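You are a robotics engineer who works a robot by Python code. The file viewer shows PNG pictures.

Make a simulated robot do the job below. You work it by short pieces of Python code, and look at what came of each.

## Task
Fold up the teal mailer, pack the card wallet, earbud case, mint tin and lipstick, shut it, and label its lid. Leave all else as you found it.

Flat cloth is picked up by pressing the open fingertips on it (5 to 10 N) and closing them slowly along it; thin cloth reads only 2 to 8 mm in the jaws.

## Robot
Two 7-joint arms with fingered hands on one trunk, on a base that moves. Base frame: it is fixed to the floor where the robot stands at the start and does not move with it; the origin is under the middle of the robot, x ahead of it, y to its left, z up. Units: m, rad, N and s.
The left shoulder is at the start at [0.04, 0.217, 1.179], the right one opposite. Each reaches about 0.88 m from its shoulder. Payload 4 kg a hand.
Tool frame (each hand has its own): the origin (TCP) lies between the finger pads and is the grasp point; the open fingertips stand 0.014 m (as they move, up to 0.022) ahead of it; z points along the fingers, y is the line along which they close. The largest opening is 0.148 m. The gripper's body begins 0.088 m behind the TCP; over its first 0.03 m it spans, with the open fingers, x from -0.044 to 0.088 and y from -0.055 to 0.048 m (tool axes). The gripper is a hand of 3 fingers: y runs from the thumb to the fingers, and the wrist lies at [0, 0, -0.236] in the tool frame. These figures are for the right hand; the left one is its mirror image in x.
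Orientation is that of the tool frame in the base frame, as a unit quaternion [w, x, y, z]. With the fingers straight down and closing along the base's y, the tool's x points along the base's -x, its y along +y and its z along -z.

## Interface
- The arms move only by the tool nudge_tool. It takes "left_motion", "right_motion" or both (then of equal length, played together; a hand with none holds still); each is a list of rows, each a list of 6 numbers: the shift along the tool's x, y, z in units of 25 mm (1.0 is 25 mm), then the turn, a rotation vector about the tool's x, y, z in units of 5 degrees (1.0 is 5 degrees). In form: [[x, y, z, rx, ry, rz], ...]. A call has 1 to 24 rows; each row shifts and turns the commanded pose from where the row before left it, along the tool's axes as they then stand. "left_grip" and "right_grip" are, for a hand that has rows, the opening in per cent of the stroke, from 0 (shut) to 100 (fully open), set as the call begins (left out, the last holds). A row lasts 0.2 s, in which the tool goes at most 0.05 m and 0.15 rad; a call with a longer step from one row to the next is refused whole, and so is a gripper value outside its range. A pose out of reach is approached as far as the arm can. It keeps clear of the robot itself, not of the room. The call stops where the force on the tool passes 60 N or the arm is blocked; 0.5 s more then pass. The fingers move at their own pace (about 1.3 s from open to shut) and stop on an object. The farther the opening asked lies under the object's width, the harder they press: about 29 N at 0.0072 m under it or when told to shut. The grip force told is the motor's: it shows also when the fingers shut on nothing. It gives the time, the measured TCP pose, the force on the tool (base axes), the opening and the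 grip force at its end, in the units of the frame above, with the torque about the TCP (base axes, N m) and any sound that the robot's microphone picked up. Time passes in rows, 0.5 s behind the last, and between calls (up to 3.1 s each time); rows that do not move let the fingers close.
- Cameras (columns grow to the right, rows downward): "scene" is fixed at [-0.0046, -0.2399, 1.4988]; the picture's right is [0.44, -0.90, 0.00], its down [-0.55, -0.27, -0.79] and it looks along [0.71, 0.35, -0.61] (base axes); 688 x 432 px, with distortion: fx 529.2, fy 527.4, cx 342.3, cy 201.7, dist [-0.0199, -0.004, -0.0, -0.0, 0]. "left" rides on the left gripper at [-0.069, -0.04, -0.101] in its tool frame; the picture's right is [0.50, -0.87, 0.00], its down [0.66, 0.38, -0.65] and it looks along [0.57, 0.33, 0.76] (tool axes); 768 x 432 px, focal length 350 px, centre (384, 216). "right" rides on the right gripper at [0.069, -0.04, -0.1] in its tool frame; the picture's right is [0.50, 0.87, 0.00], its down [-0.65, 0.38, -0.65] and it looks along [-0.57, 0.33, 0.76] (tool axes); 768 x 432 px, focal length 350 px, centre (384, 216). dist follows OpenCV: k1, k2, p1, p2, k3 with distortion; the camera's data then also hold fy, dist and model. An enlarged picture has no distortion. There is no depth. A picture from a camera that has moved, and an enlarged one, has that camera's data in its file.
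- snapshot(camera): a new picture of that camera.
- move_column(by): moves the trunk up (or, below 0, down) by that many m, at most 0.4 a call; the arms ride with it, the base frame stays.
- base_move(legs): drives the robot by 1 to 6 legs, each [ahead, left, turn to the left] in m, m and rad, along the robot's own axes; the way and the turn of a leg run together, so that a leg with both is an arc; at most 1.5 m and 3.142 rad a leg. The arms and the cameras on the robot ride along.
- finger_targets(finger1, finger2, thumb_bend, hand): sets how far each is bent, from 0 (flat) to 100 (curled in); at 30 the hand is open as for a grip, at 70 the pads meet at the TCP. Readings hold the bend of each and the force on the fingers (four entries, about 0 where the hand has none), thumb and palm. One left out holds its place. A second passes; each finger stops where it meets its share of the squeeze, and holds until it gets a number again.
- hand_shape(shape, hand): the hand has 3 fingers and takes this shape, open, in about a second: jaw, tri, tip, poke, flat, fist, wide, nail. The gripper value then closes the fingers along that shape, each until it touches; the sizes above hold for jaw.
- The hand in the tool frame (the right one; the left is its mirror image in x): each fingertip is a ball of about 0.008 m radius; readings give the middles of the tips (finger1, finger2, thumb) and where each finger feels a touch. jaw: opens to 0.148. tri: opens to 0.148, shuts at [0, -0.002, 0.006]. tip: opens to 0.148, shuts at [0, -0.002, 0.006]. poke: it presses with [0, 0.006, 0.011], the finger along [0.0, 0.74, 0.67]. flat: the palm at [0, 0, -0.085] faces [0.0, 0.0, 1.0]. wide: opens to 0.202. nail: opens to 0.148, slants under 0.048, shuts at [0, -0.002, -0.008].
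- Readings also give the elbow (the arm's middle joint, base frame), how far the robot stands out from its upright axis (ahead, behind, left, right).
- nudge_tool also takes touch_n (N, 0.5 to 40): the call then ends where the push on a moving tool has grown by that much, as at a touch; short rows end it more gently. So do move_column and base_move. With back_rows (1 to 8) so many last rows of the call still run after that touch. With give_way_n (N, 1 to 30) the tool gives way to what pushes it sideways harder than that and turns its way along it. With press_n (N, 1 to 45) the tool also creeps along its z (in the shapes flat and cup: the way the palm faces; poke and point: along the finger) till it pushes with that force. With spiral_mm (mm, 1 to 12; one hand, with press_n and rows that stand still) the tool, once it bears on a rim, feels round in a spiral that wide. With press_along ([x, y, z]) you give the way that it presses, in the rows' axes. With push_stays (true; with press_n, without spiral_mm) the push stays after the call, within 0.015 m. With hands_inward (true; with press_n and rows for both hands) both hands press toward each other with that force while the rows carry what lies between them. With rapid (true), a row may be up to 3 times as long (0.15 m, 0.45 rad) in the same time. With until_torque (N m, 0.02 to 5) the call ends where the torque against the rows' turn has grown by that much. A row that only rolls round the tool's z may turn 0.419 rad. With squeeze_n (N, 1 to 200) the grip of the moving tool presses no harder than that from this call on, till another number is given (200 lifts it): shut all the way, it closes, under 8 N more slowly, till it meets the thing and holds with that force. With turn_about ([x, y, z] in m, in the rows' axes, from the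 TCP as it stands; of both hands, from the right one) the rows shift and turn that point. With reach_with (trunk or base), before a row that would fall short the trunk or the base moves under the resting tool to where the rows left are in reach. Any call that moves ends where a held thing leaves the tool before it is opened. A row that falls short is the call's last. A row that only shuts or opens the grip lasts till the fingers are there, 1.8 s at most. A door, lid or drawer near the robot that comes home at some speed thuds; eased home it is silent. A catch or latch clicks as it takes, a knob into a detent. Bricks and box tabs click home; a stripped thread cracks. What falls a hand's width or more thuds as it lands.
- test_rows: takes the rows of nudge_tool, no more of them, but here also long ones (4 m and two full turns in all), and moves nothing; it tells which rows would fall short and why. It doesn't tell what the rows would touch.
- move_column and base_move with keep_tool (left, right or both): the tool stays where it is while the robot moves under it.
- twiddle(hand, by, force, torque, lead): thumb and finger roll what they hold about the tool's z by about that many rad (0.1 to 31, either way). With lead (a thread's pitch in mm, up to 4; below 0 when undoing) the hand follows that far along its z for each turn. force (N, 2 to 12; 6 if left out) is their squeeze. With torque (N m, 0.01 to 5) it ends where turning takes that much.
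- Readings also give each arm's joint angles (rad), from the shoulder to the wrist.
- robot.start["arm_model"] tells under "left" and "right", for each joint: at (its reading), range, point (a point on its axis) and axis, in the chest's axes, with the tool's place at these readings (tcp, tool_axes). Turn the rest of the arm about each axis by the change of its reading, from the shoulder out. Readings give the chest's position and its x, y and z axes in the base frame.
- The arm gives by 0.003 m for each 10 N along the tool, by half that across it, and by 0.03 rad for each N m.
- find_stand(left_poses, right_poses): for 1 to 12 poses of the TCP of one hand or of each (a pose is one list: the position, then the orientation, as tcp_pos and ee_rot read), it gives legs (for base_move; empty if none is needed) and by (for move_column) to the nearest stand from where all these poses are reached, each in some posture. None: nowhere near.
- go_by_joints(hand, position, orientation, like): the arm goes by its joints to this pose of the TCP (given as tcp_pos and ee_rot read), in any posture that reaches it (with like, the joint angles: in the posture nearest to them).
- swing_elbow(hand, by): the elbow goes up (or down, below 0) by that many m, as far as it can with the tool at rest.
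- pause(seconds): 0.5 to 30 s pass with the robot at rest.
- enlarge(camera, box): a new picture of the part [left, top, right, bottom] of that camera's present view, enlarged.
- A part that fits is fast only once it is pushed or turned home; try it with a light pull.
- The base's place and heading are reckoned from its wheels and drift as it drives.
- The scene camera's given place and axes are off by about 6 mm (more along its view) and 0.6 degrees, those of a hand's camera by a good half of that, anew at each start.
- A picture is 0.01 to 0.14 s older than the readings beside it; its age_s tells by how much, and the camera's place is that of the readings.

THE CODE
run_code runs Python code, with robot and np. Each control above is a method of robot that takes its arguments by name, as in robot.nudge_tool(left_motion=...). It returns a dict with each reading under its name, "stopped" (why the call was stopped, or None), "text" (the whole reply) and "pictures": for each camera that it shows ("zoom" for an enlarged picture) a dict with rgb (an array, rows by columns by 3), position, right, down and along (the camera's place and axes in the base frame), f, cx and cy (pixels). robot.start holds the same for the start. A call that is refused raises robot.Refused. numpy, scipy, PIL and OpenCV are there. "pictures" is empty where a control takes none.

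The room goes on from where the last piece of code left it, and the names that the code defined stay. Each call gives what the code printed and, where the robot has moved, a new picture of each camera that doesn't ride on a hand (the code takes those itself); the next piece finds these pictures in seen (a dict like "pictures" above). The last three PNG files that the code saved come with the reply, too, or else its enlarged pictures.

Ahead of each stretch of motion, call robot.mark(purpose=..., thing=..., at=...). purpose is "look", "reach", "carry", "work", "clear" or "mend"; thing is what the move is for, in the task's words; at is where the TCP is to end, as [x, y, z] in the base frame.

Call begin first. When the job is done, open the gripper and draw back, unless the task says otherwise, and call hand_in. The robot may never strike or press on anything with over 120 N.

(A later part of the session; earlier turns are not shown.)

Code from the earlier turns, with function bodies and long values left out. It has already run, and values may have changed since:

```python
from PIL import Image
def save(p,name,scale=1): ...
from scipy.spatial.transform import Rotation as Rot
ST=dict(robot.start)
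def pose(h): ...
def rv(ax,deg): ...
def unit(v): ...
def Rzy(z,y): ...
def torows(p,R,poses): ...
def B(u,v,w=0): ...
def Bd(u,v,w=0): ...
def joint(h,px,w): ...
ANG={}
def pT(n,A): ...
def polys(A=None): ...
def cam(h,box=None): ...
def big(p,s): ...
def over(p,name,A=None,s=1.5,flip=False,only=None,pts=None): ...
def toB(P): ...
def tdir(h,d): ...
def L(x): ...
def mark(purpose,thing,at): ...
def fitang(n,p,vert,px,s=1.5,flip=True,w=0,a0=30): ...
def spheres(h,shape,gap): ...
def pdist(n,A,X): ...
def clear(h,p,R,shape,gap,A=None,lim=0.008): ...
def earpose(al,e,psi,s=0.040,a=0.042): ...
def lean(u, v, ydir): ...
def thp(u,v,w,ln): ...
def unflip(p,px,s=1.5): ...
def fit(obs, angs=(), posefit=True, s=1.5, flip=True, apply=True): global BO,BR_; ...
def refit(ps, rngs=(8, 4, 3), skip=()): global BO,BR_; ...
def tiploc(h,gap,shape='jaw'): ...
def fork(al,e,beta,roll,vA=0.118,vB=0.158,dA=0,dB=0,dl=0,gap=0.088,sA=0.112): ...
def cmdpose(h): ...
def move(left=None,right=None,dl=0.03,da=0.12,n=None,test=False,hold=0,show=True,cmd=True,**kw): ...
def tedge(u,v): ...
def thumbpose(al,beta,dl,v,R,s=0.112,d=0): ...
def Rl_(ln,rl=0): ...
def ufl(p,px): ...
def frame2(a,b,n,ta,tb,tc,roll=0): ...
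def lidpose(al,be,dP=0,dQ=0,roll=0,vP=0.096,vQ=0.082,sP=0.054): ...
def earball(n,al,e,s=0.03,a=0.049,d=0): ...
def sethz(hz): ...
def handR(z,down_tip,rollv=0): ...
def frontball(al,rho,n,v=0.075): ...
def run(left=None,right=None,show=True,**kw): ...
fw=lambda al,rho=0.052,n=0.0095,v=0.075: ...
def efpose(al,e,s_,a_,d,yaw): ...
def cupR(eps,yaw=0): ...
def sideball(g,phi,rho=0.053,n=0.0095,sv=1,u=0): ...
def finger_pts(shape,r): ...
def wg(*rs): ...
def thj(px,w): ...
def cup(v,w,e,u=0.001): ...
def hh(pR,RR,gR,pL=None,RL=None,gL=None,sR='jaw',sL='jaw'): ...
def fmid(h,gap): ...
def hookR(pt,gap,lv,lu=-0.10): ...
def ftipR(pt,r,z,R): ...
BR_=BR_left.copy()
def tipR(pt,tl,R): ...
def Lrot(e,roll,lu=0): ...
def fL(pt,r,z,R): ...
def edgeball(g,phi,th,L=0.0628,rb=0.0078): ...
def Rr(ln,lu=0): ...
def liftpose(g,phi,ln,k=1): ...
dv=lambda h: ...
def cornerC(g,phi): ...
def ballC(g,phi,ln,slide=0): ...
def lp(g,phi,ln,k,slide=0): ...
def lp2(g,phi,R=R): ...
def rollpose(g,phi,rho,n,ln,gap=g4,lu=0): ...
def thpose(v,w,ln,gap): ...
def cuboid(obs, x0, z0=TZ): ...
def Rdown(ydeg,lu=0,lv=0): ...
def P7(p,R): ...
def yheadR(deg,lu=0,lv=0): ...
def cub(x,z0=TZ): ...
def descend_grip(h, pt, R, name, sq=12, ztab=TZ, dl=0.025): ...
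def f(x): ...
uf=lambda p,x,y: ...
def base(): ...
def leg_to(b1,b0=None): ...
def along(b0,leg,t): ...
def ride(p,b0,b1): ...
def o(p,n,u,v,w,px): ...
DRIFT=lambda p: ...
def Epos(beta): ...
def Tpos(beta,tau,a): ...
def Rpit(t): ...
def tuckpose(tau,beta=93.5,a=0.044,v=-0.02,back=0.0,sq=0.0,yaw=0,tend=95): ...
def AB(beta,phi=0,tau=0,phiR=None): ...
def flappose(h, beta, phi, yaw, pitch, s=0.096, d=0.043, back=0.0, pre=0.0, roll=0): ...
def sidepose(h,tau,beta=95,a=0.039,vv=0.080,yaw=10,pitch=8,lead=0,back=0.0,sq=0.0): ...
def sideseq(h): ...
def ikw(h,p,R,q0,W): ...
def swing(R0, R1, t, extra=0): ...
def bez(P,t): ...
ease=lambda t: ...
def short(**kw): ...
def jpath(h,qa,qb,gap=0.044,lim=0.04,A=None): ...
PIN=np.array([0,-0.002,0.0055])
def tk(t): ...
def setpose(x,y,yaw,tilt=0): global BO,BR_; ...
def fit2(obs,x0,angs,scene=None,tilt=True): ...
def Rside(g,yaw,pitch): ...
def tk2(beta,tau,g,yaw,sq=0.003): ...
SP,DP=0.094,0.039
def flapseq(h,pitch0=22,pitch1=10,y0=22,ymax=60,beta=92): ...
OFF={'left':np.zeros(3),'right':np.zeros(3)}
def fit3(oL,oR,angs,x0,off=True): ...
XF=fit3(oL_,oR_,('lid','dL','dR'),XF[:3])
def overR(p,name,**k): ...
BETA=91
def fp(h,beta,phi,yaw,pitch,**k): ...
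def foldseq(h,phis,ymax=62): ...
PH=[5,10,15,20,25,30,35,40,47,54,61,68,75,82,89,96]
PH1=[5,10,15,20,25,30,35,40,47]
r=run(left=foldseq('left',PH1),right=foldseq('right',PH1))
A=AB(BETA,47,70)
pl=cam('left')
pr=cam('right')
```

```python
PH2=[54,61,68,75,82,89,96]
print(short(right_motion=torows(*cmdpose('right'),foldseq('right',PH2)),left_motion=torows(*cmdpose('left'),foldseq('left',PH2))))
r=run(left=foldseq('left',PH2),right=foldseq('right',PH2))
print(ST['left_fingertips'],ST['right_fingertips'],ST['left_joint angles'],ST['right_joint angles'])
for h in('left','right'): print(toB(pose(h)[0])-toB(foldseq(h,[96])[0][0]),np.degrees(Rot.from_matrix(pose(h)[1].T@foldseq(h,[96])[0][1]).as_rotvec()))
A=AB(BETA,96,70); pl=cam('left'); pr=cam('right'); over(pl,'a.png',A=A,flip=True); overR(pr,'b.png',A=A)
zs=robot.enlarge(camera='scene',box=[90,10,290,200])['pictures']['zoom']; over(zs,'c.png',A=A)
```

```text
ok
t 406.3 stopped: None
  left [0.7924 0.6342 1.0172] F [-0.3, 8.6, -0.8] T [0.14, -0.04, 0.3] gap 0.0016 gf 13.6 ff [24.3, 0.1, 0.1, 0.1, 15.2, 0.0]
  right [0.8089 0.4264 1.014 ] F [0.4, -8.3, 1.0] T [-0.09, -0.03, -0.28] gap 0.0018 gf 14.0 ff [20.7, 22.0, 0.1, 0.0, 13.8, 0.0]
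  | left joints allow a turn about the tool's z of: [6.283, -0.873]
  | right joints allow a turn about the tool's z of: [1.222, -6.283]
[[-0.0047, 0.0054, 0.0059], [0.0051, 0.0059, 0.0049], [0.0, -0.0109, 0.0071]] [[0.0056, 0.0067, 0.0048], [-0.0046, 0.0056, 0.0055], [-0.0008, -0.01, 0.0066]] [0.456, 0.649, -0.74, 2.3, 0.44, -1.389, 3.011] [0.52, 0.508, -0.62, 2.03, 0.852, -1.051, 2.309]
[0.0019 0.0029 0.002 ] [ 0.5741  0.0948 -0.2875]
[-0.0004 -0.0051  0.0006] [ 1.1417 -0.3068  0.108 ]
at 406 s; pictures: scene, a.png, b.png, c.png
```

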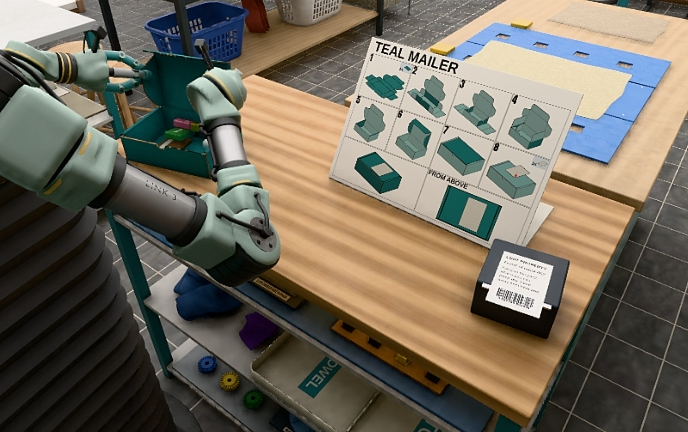

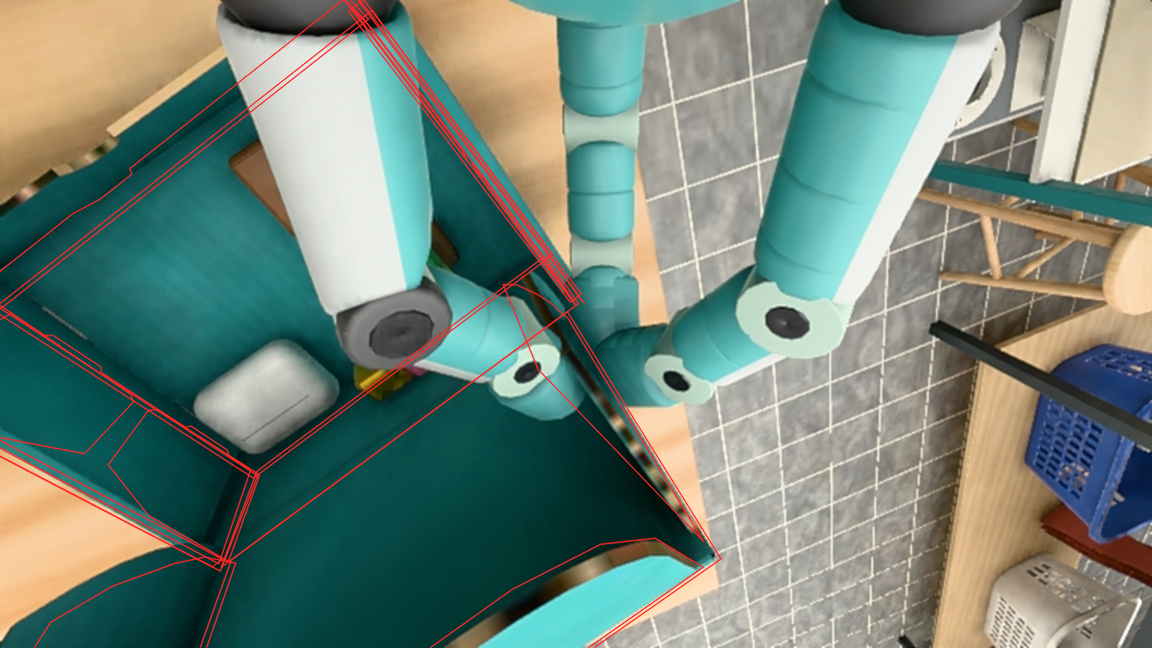

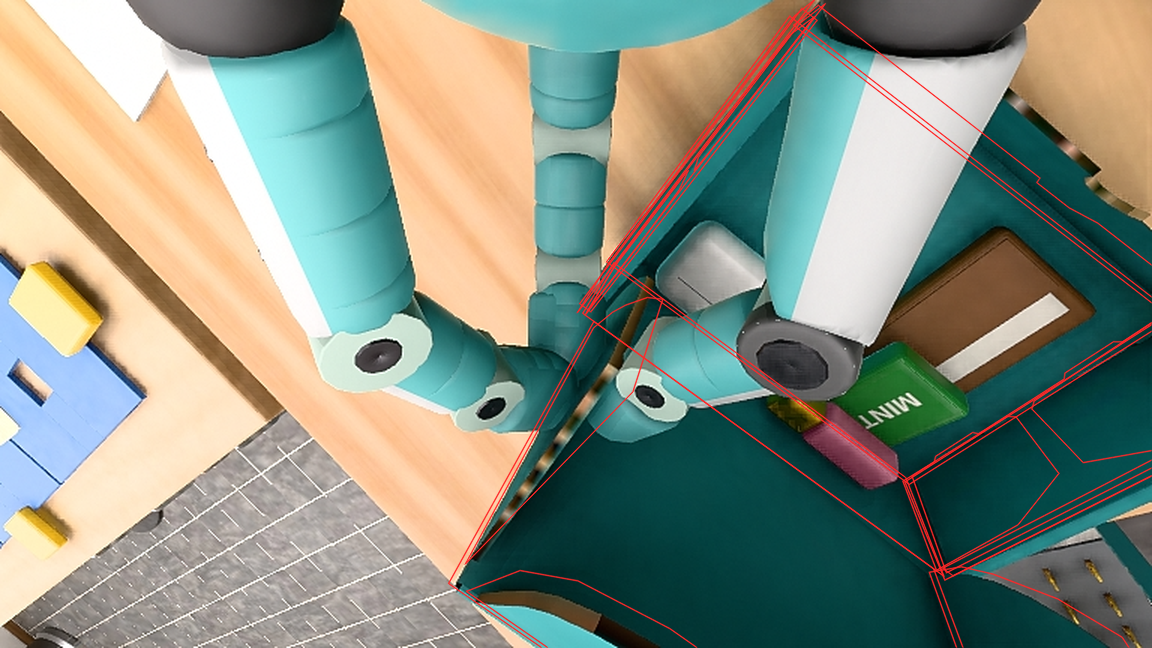

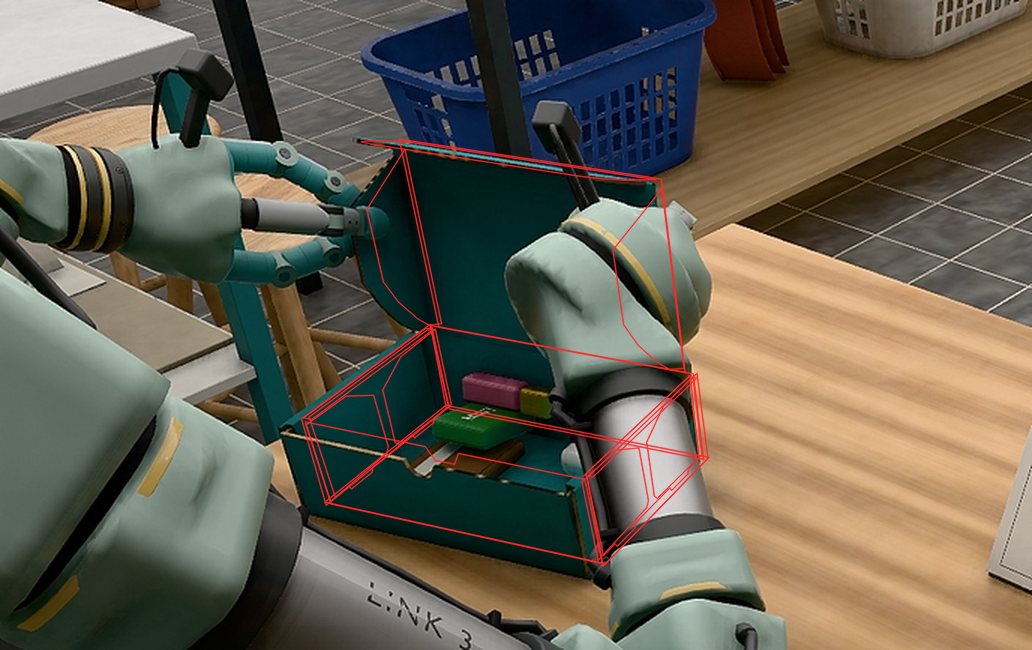

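```python
def lowseq(h,bs,phi=99,yaw=74,p0_=22,p1_=9,b1=45,fw=0.004):
    out=[]
    for b in bs:
        t=(BETA-b)/(BETA-b1); p,R=fp(h,b,phi-2*t,yaw-4*t,p0_+(p1_-p0_)*t); out.append((p-Bd(1,0,0)*fw*t,R))
    return out
Y=[(97,66),(98,70),(99,74)]
for h in('left','right'):
    S=[fp(h,BETA,f,y,22) for f,y in Y]+lowseq(h,[85,79,73,67,61,55,50,45])
    print(h,short(**{h+'_motion':torows(*cmdpose(h),S)}))
for b in (55,50,45,42):
    p,R=lowseq('right',[b])[0]; print(b,toB(p),[c for c in clear('right',p-OFF['right']+Bd(0.004,0,0),R,'jaw',0.003,A=AB(b,92,70),lim=0.014) if not c.startswith('dR')],hh(p,R,0.003,*lowseq('left',[b])[0],0.003))
```

```text
left ok
right ok
55 [-0.0274 -0.1016  0.1182] ['tuck/th.prox0 13'] L.th.prox0/R.th.prox0 122
50 [-0.0323 -0.1018  0.1104] ['tuck/th.prox0 9', 'oR/f2.mid 13', 'sR/f2.mid 13'] L.th.prox0/R.th.prox0 123
45 [-0.0365 -0.1019  0.1022] ['front/f2.mid 13', 'tuck/th.prox0 6', 'efR/f2.mid 12', 'oR/f2.mid 7', 'sR/f2.mid 7', 'iR/f2.mid 11'] L.th.prox0/R.th.prox0 124
42 [-0.0387 -0.1021  0.0972] ['front/f2.mid 11', 'tuck/th.prox0 3', 'efR/f2.mid 8', 'oR/f2.mid 3', 'sR/f2.mid 3', 'iR/f2.mid 7'] L.th.prox0/R.th.prox0 125
at 406 s; pictures: scene
```

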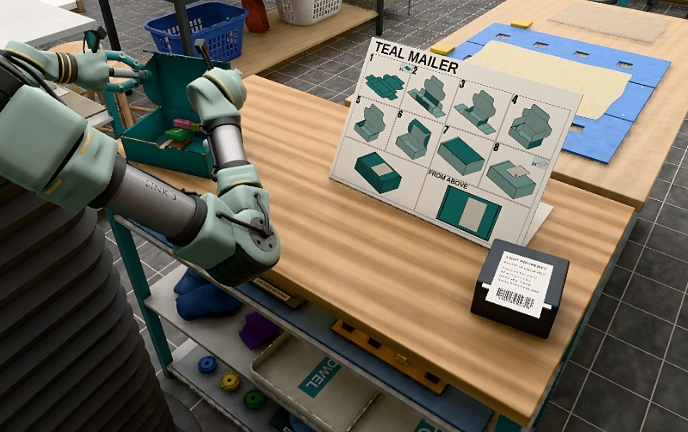

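```python
r=run(left=[fp('left',BETA,f,y,22) for f,y in Y],right=[fp('right',BETA,f,y,22) for f,y in Y])
A=AB(BETA,97,70); pl=cam('left'); pr=cam('right'); Image.fromarray(big(pl,1.5)[::-1,::-1]).save('a.png'); Image.fromarray(big(pr,1.5)[::-1,::-1]).save('b.png')
zs=robot.enlarge(camera='scene',box=[90,10,290,200])['pictures']['zoom']; save(zs,'c.png',1.5)
print(ST['left_joint angles'],toB(np.array(ST['left_elbow'])),toB(np.array(ST['right_elbow'])))
```

```text
t 407.4 stopped: None
  left [0.7901 0.6311 1.0156] F [-1.2, 5.9, -0.5] T [0.08, 0.02, 0.2] gap 0.0017 gf 14.6 ff [0.0, 0.1, 0.0, 0.0, 11.8, 0.1]
  right [0.8068 0.4305 1.0153] F [-0.6, -5.2, 0.3] T [-0.07, 0.01, -0.17] gap 0.0014 gf 14.0 ff [0.0, 0.0, 0.0, 0.0, 11.8, 0.0]
  | left joints allow a turn about the tool's z of: [6.283, -0.524]
  | right joints allow a turn about the tool's z of: [1.047, -6.283]
[0.391, 0.433, -0.677, 2.306, 0.335, -1.672, 3.007] [-0.2716  0.3785  0.1025] [-0.3856 -0.3029  0.1049]
at 407 s; pictures: scene, a.png, b.png, c.png
```

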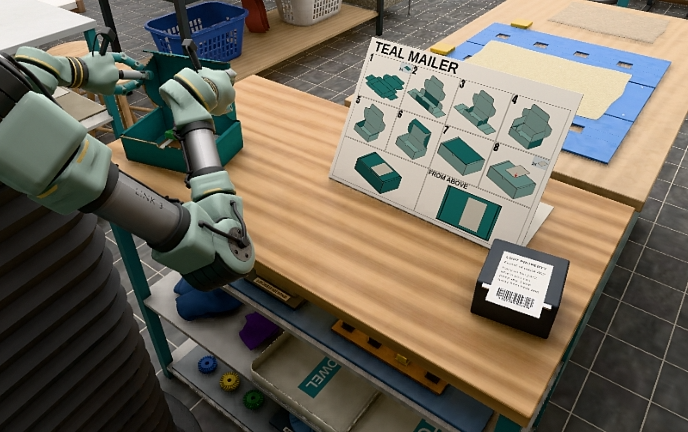

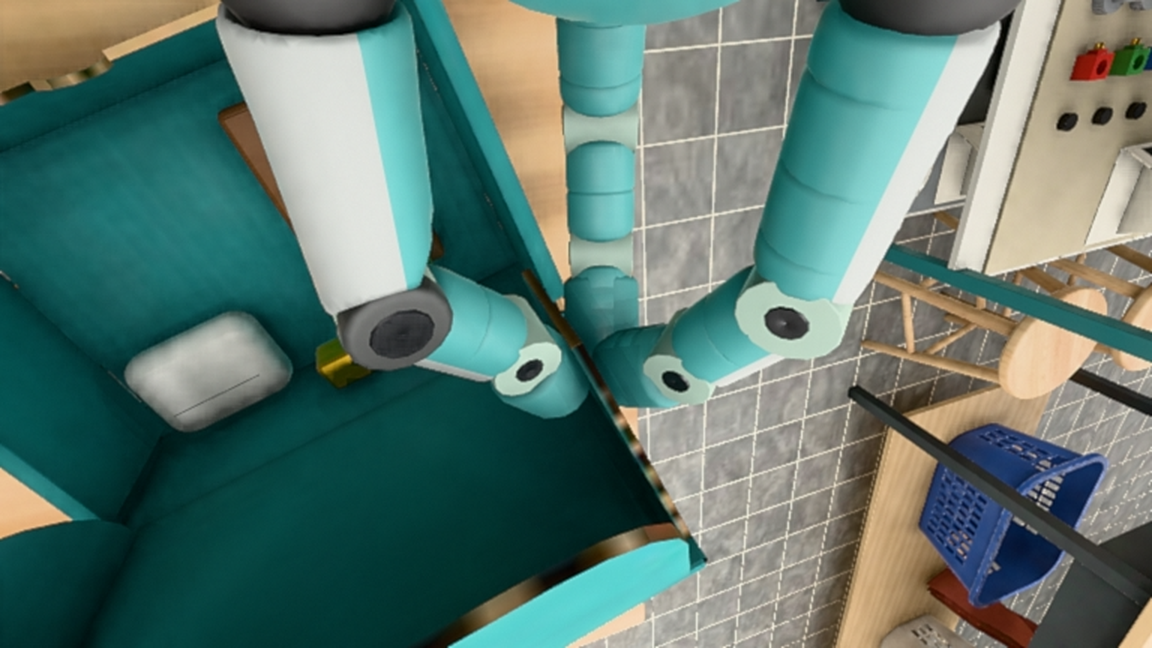

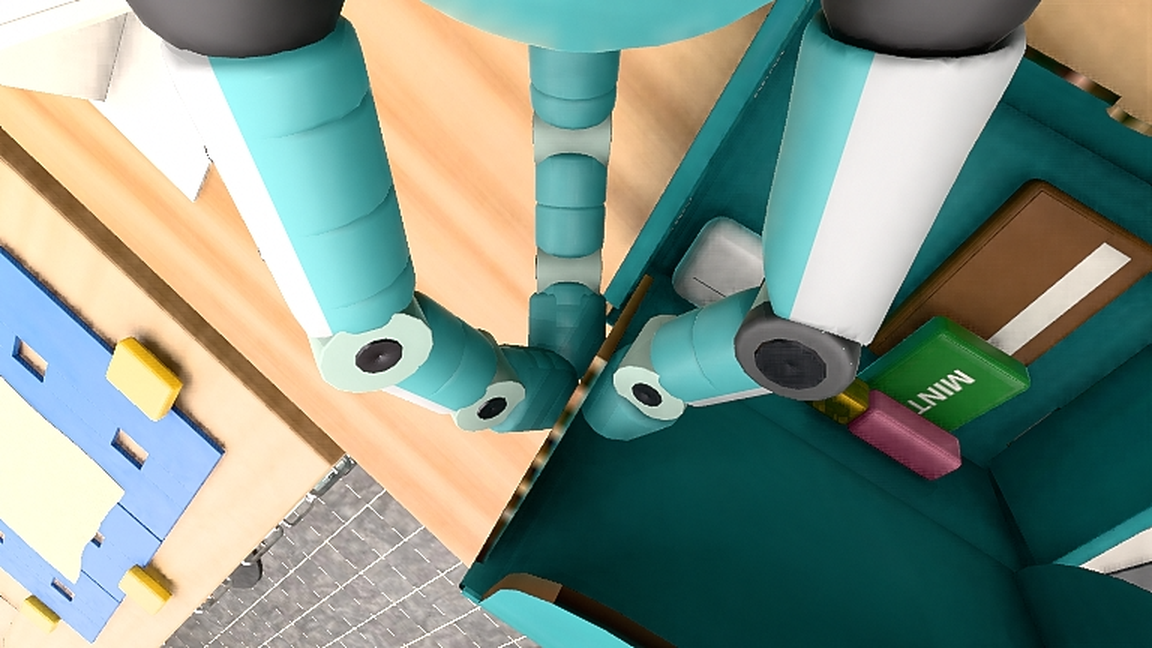

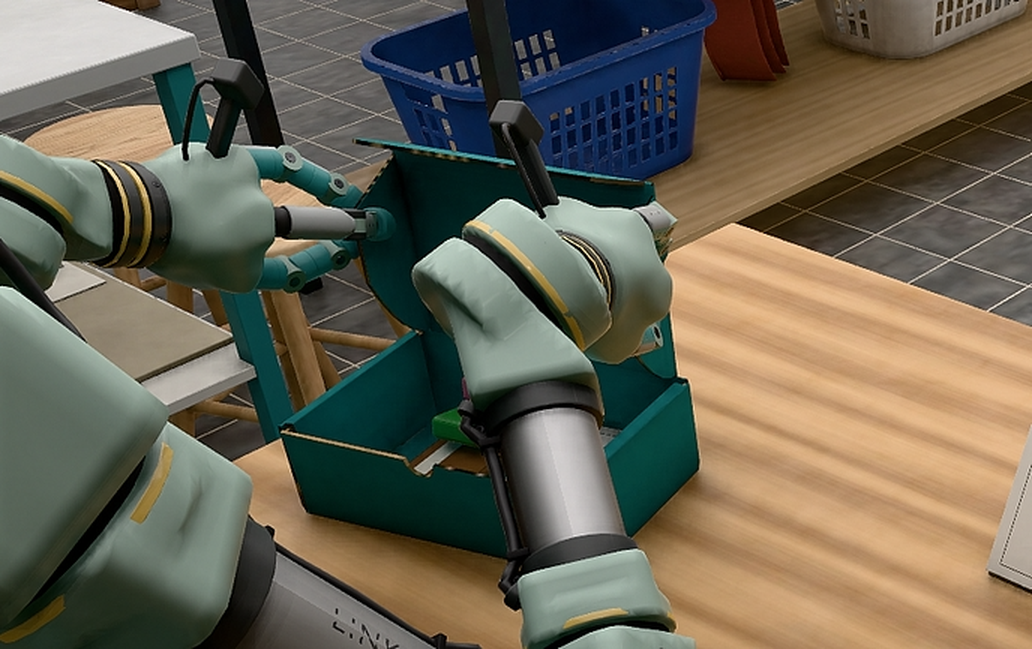

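```python
oL_=[o(pl,'dL',0.1932,0.1523,-0.0015,(526,271)),o(pl,'dL',0.2432,0.1523,-0.0015,(579,348)),o(pl,'lid',0.2698,0.0971,-0.0015,(704,562)),o(pl,'front',-0.1329,0.0123,-0.0015,(106,54)),o(pl,'floor',0.0675,-0.099,0,(160,434)),o(pl,'lid',0.1349,-0.0971,0,(133,528))]
oR_=[o(pr,'dR',0.1932,-0.1523,-0.0015,(649,276)),o(pr,'dR',0.2432,-0.1523,-0.0015,(603,355)),o(pr,'lid',0.2698,-0.0971,-0.0015,(463,587)),o(pr,'floor',0.0675,0.099,0,(990,466)),o(pr,'lid',0.1349,0.0971,0,(1022,568)),o(pr,'oR',0.07,-0.1727,-0.003,(606,297))]
XFo=XF.copy(); OFFo=OFF['right'].copy(); ANG.update(AB(91,95,70))
XF=fit3(oL_,oR_,('lid','dL','dR'),XF[:3])
over(pl,'a.png',flip=True); overR(pr,'b.png')
for h,m in(('left',1),('right',-1)):
    p,R=pose(h); P=p+R@PIN-OFF[h]; Rf,tf=pT('dL' if m>0 else 'dR',ANG); x=Rf.T@(P-tf); print(h,'s',x[0]-0.1349,'d',abs(x[1])-0.0971,'w',x[2],toB(P))
```

```text
[ 0.7653  0.5315  4.1237 -0.001  -0.002  -0.0034] {'lid': np.float64(-2.4), 'dL': np.float64(95.3), 'dR': np.float64(88.8)} beta 93.4 [  5.   8.   0.   1. -10.  -7.  -4.  -4.  -7.  -1.  15.  -1.  -4.   7.   2.  -3.  -1.  -2.   9.   2.  -7.   5.   5.  -9.]
left s 0.09281426440090038 d 0.03926764906118686 w -0.0024153117530711075 [0.0365 0.0944 0.1594]
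right s 0.09606466667153157 d 0.03631792928849313 w -0.0019302957157269233 [ 0.0395 -0.0983  0.1624]
at 407 s; pictures: a.png, b.png
```

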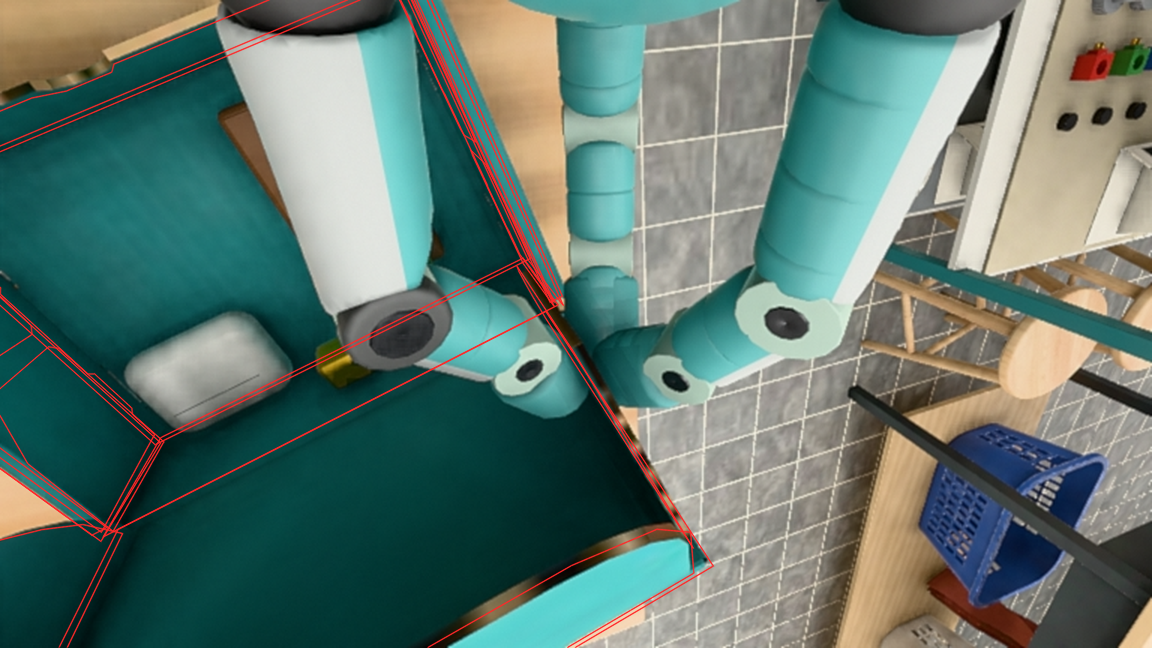

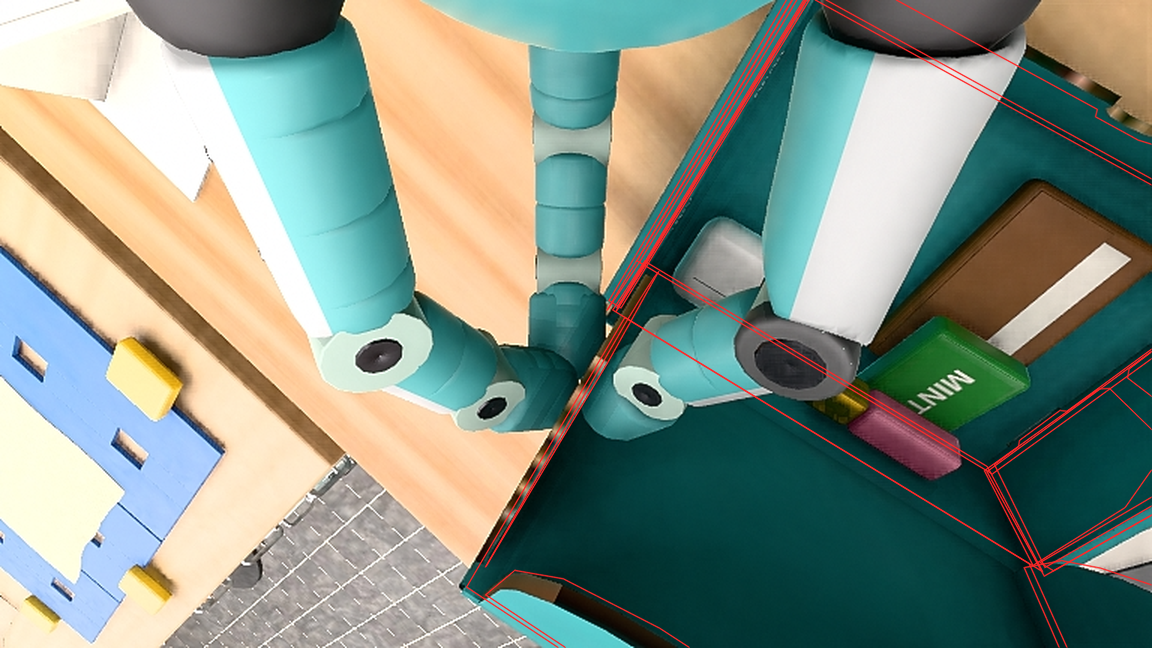

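```python
B0_=93.4
C0={h:cmdpose(h) for h in('left','right')}
def low(h,b):
    m=1 if h=='left' else -1; p,R=C0[h]; P=p+R@PIN; t=(B0_-b)/(B0_-45)
    Hh=B(0.0701,0,0.0644)+OFF[h]; Rb_=rv(Bd(0,-1,0),B0_-b)
    P=Hh+Rb_@(P-Hh)-Bd(0,m,0)*0.003*min(1,4*t)-Bd(1,0,0)*0.003*min(1,4*t)
    R=rv(Bd(0,-1,0),-13*t*0+13*t)@R if False else rv(Bd(0,1,0),-13*t)@R
    return (P-R@PIN,R)
p,R=low('right',45); print(toB(p),BR_.T@R[:,2],BR_.T@C0['right'][1][:,2])
bs=[90,86,82,78,74,70,66,62,58]
SLs=[low('left',b) for b in bs]; SRs=[low('right',b) for b in bs]
print(short(left_motion=torows(*C0['left'],SLs+[low('left',b) for b in(54,50,46)]),right_motion=torows(*C0['right'],SRs+[low('right',b) for b in(54,50,46)])))
assert (BR_.T@R[:,2])[2]>-0.25 and toB(p)[2]<0.11
mark('work','teal mailer',low('right',46)[0])
r=run(left=SLs,right=SRs,squeeze_n=10,touch_n=9)
A=AB(58,96,70); pl=cam('left'); pr=cam('right'); over(pl,'a.png',A=A,flip=True); overR(pr,'b.png',A=A)
zs=robot.enlarge(camera='scene',box=[90,10,290,200])['pictures']['zoom']; over(zs,'c.png',A=A)
```

```text
[-0.0298 -0.0967  0.1036] [ 0.9399  0.2957 -0.1706] [ 0.8774  0.2957 -0.3777]
ok
t 410.6 stopped: None
  left [0.739  0.6235 0.9805] F [-2.2, 4.8, 1.3] T [0.03, -0.09, 0.22] gap 0.0015 gf 10.6 ff [18.2, 0.0, 0.1, 0.0, 9.2, 0.1]
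  right [0.754  0.4293 0.9801] F [1.3, -4.3, 4.0] T [0.03, -0.14, -0.17] gap 0.0022 gf 9.6 ff [0.0, 0.0, 0.0, 0.0, 9.5, 0.0]
  | left joints allow a turn about the tool's z of: [6.283, -0.698]
  | right joints allow a turn about the tool's z of: [1.222, -6.283]
at 411 s; pictures: scene, a.png, b.png, c.png
```

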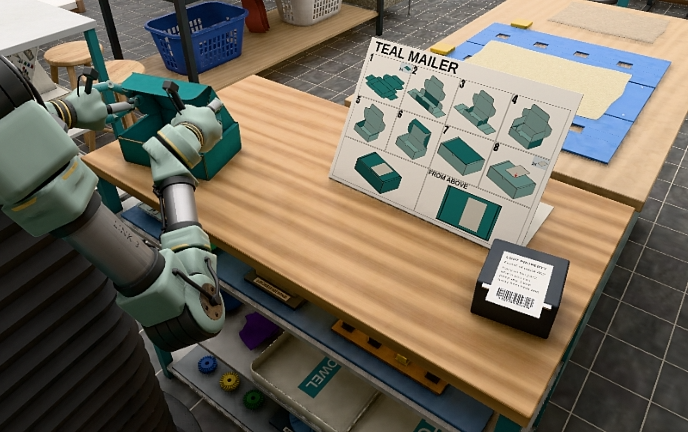

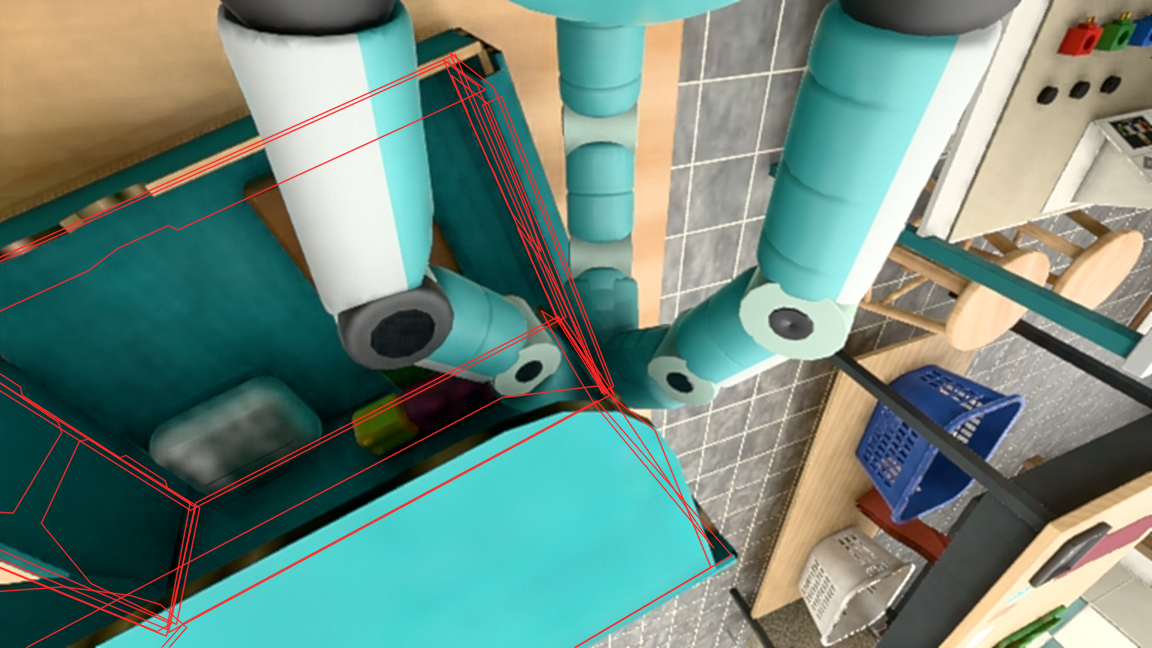

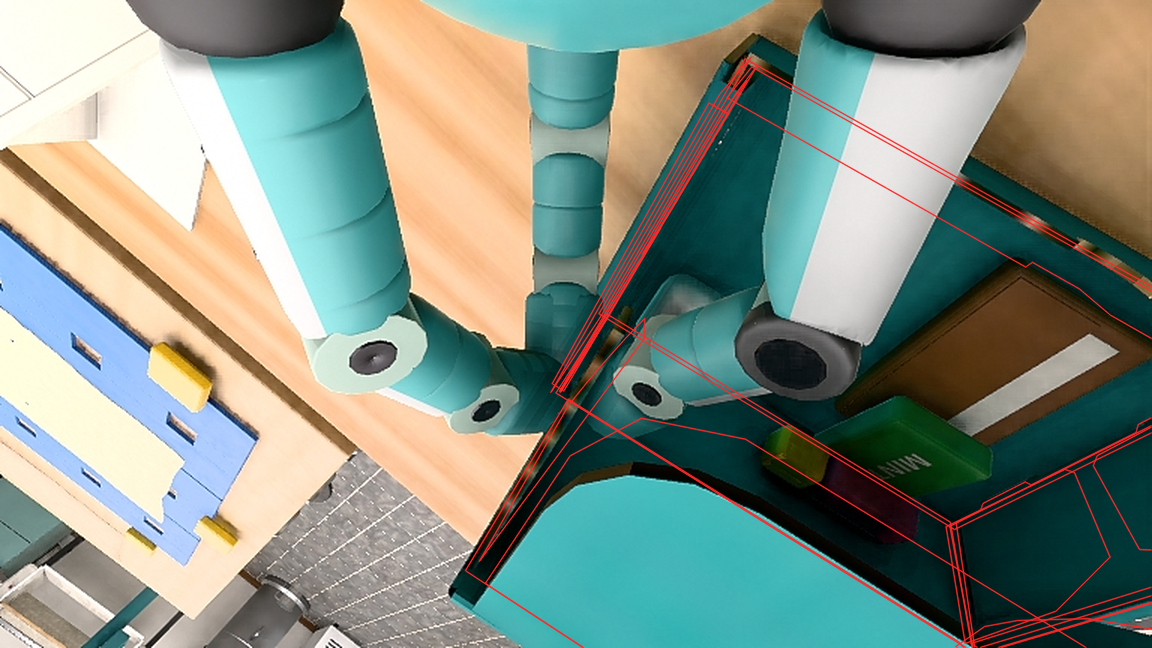

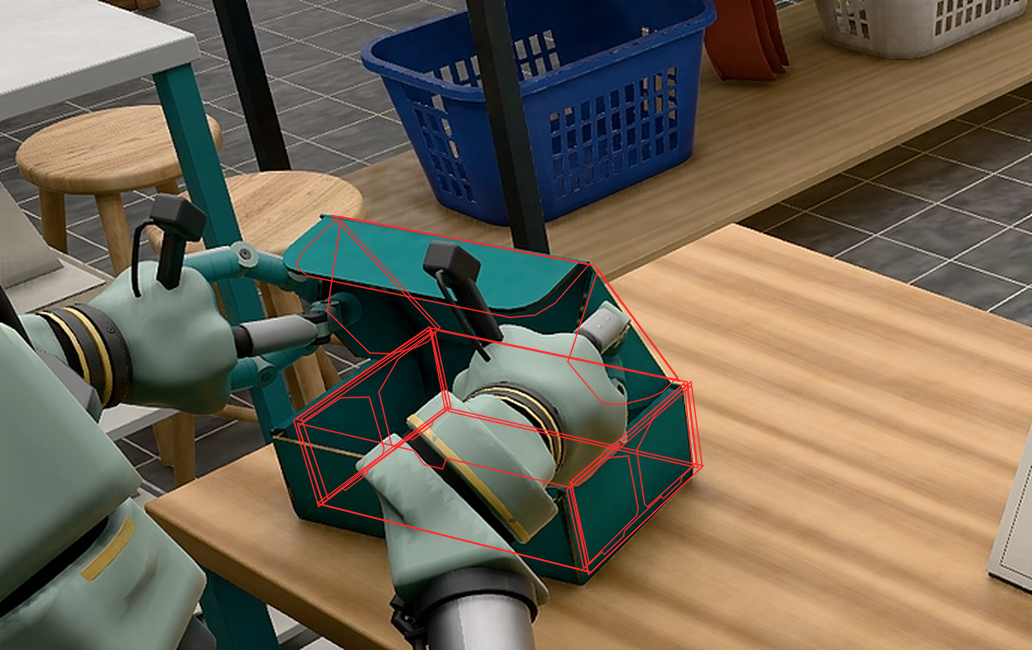

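```python
def gam(im,g=0.55): return (255*(np.asarray(im)/255.)**g).astype('uint8')
z=cam('left',[600,0,768,110]); Image.fromarray(gam(big(z,1.2)[::-1,::-1])).save('a.png')
z=cam('right',[0,0,168,110]); Image.fromarray(gam(big(z,1.2)[::-1,::-1])).save('b.png')
z=robot.enlarge(camera='scene',box=[130,80,240,160])['pictures']['zoom']; Image.fromarray(gam(big(z,1.5))).save('c.png')
```

```text
at 411 s; pictures: a.png, b.png, c.png
```

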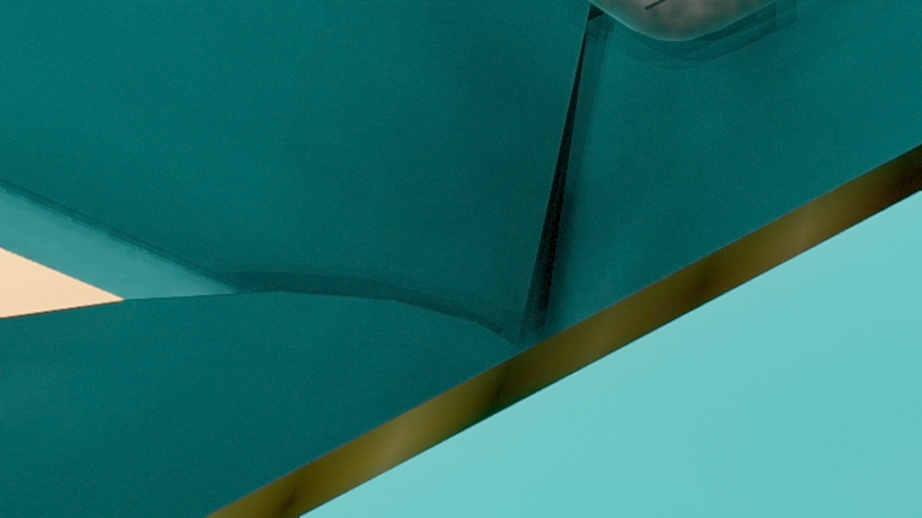

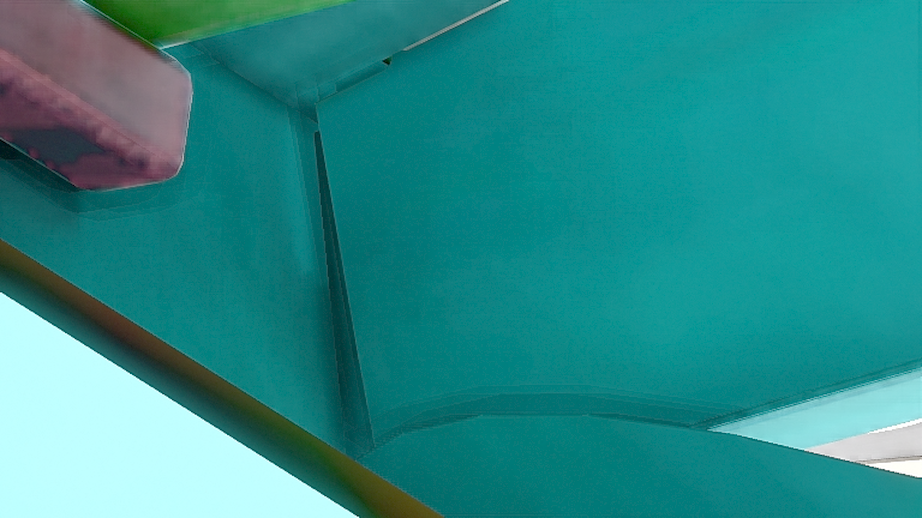

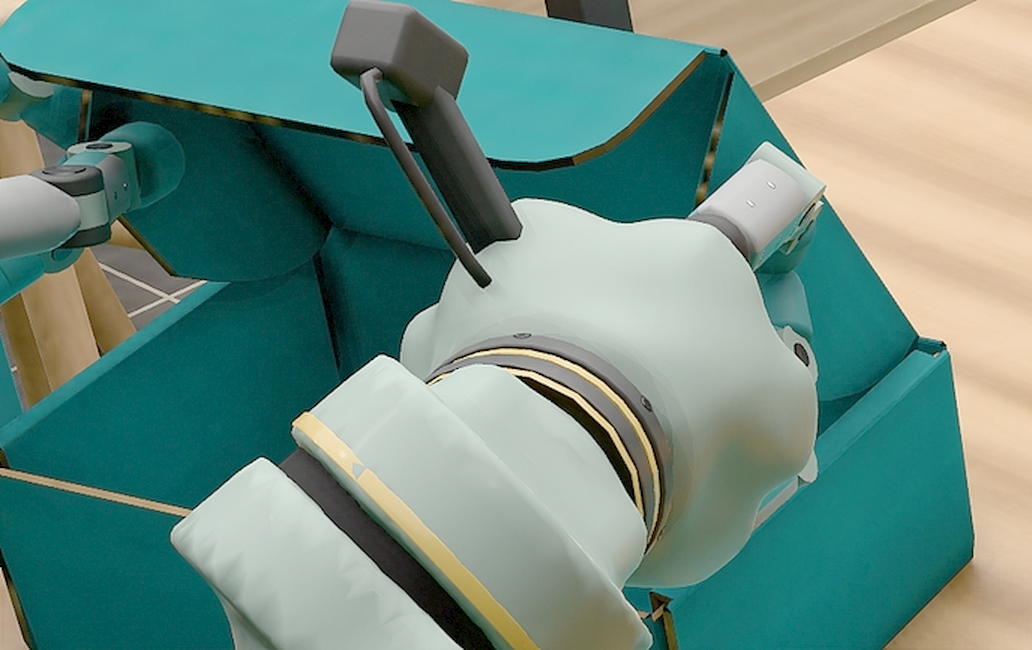

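```python
def low2(h,b):
    m=1 if h=='left' else -1; p,R=low(h,b); return (p+Bd(0,m,0)*0.0045*np.clip((58-b)/13,0,1),R)
bs=[54,50,47,44]
print(short(left_motion=torows(*cmdpose('left'),[low2('left',b) for b in bs]),right_motion=torows(*cmdpose('right'),[low2('right',b) for b in bs])))
r=run(left=[low2('left',b) for b in bs],right=[low2('right',b) for b in bs],squeeze_n=7,touch_n=6)
A=AB(45,90,70); pl=cam('left'); pr=cam('right'); over(pl,'a.png',A=A,flip=True); overR(pr,'b.png',A=A)
zs=robot.enlarge(camera='scene',box=[90,10,290,200])['pictures']['zoom']; over(zs,'c.png',A=A)
print(ST['left_joint angles'],ST['right_joint angles'])
```

```text
ok
t 412.3 stopped: None
  left [0.7254 0.6263 0.9569] F [-1.2, 2.9, 1.5] T [0.02, -0.02, 0.08] gap 0.0025 gf 7.2 ff [0.0, 0.1, 0.0, 0.0, 7.1, 0.0]
  right [0.7415 0.4273 0.9589] F [0.6, -2.5, 2.2] T [0.02, -0.08, -0.12] gap 0.0023 gf 7.1 ff [0.0, 0.0, 0.0, 0.1, 7.6, 0.0]
  | left joints allow a turn about the tool's z of: [6.283, -0.698]
  | right joints allow a turn about the tool's z of: [1.396, -6.283]
[-0.093, 0.274, -0.539, 2.243, -0.386, -0.972, 2.716] [0.099, 0.417, -0.574, 2.126, 0.126, -0.702, 2.314]
at 412 s; pictures: scene, a.png, b.png, c.png
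```

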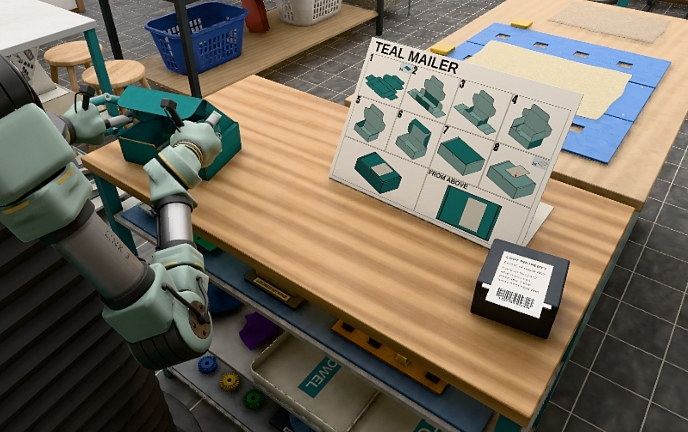

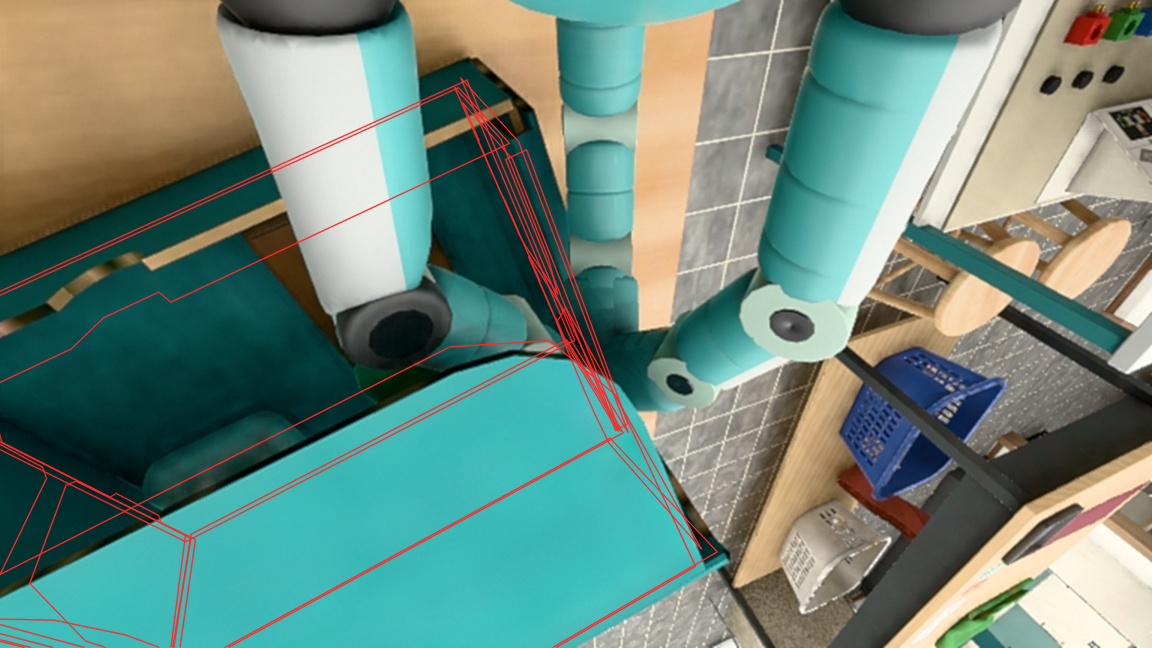

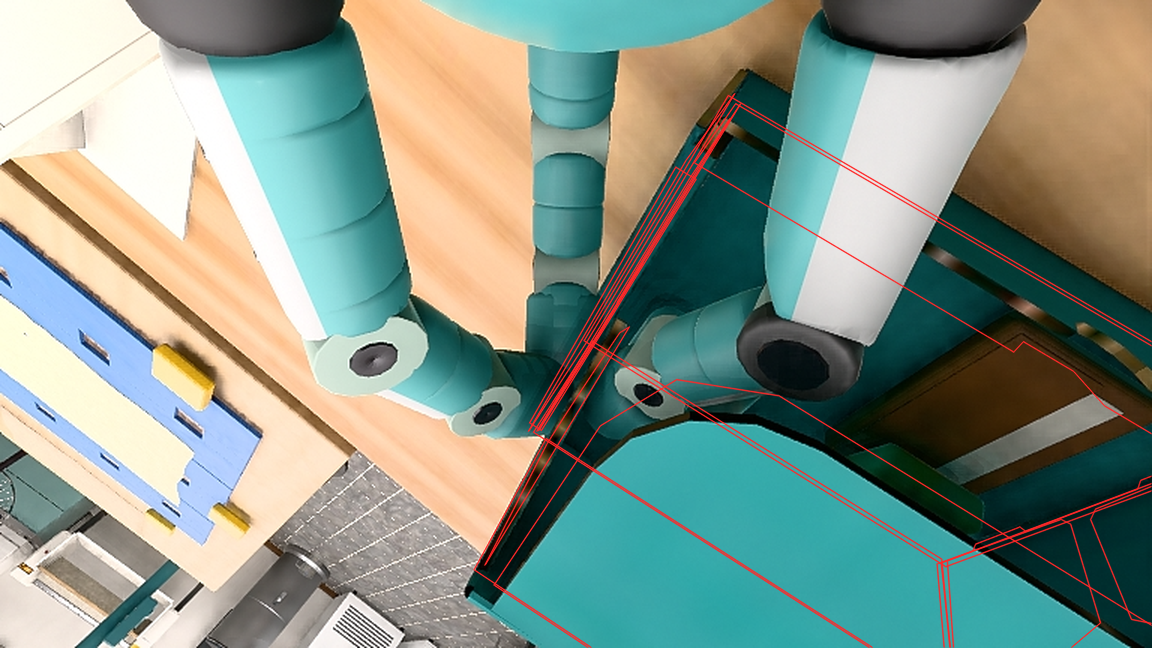

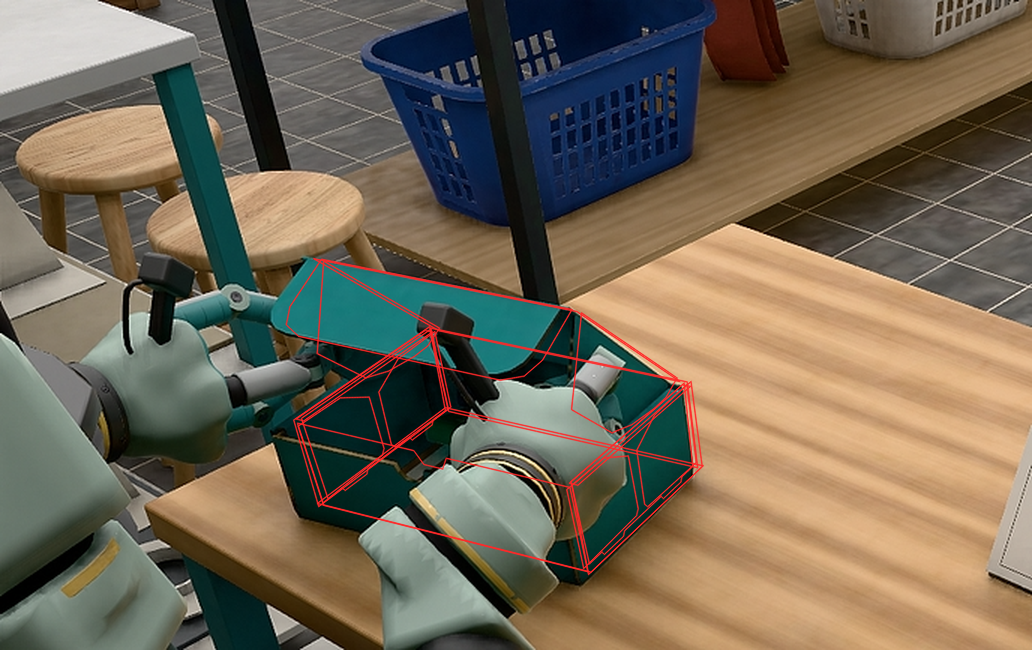

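```python
oL_=[o(pl,'oL',-0.07,0.1068,-0.003,(472,58)),o(pl,'front',-0.1329,0.1032,-0.0015,(510,105)),o(pl,'front',-0.1329,0.0123,-0.0015,(148,265)),o(pl,'lid',0.2698,0.0971,-0.0015,(727,558)),o(pl,'tuck',0.3281,0.0736,-0.0015,(520,351))]
oR_=[o(pr,'oR',-0.07,-0.1068,-0.003,(747,68)),o(pr,'front',-0.1329,-0.1032,-0.0015,(728,128)),o(pr,'front',-0.1329,-0.0123,-0.0015,(1078,333)),o(pr,'lid',0.2698,-0.0971,-0.0015,(467,592)),o(pr,'tuck',0.3281,-0.0736,-0.0015,(705,415))]
ANG.update(AB(45,90,66))
XF=fit3(oL_,oR_,('lid','tuck','front'),XF[:3])
over(pl,'a.png',flip=True); overR(pr,'b.png')
def corner(beta,tau,v=0.0,gap=0.058,sl=0.030,off=0.0,h='left'):
    # f1/f2 on the lid top, sl from the crease; thumb on the tuck flap
    E=Epos(beta)+[0.001,0]; b,g=np.radians([beta,beta-tau]); dl=np.array([-np.cos(b),np.sin(b)]); nl=np.array([np.sin(b),np.cos(b)]); dt=np.array([-np.cos(g),np.sin(g)]); nt=np.array([np.sin(g),np.cos(g)])
    F=E-dl*sl+nl*(0.009+off); r_=gap/2+0.008; Lx=1.5*r_
    T0=E+nt*(0.009+off); bq=(T0-F)@dt; a=-bq+np.sqrt(bq*bq-((T0-F)@(T0-F)-Lx*Lx)); T=T0+dt*a
    y=unit(F-T); z=np.array([y[1],-y[0]]); R=Rzy(Bd(z[0],0,z[1]),Bd(y[0],0,y[1])); corner.a=a; corner.tilt=np.degrees(np.arctan2(z[0],-z[1]))
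    return (B(F[0],v,F[1])-R@np.array([0,r_/2,0.006])+OFF[h],R)
for b,t in [(45,66),(40,80),(34,100),(28,114),(22,114),(17,108),(13,100)]:
    p,R=corner(b,t); print(b,t,toB(p),'a',round(corner.a,4),'tilt',round(corner.tilt),clear('left',p,R,'jaw',0.058,A=AB(b,90,t),lim=0.008),'tip',Tpos(b,t,0.058).round(4))
p,R=corner(45,66,off=0.005); print(hh(*pose('right'),0.003,p,R,0.058))
```

```text
[ 0.7594  0.5336  3.1882 -0.0022 -0.0033  0.0008] {'lid': np.float64(45.3), 'tuck': np.float64(125.9), 'front': np.float64(85.1)} beta 45.7 [ -1.   0.   1.   1.  -2.   3. -10.   8.  15. -16.   2.  -2.  -0.   3.   2.  -3.  -3.  -6.   1.  10.]
45 66 [-0.0142  0.      0.1556] a 0.0244 tilt -15 ['lid/f1.tip0 -0', 'tuck/th.tip0 -0'] tip [-0.0806  0.1391]
40 80 [-0.023  -0.      0.1454] a 0.0273 tilt -2 ['lid/f1.tip0 -0', 'tuck/th.tip0 0'] tip [-0.0788  0.1139]
34 100 [-0.0315 -0.      0.13  ] a 0.0347 tilt 20 ['lid/f1.tip0 -0', 'tuck/th.tip0 0'] tip [-0.0665  0.0869]
28 114 [-0.0365  0.      0.1144] a 0.0424 tilt 40 ['lid/f1.tip0 -0', 'tuck/th.tip0 0'] tip [-0.0542  0.0699]
22 114 [-0.0412 -0.      0.103 ] a 0.0424 tilt 46 ['lid/f1.tip0 -0', 'tuck/th.tip0 0'] tip [-0.0541  0.057 ]
17 108 [-0.0452 -0.      0.095 ] a 0.0389 tilt 44 ['front/th.tip0 4', 'lid/f2.tip0 -0', 'tuck/th.tip0 0'] tip [-0.0591  0.0459]
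13 100 [-0.0482 -0.      0.0893] a 0.0347 tilt 41 ['front/th.tip0 -1', 'lid/f2.tip0 -0', 'tuck/th.tip0 0'] tip [-0.0656  0.0368]
L.f1.tip0/R.th.tip0 64
at 412 s; pictures: a.png, b.png
```

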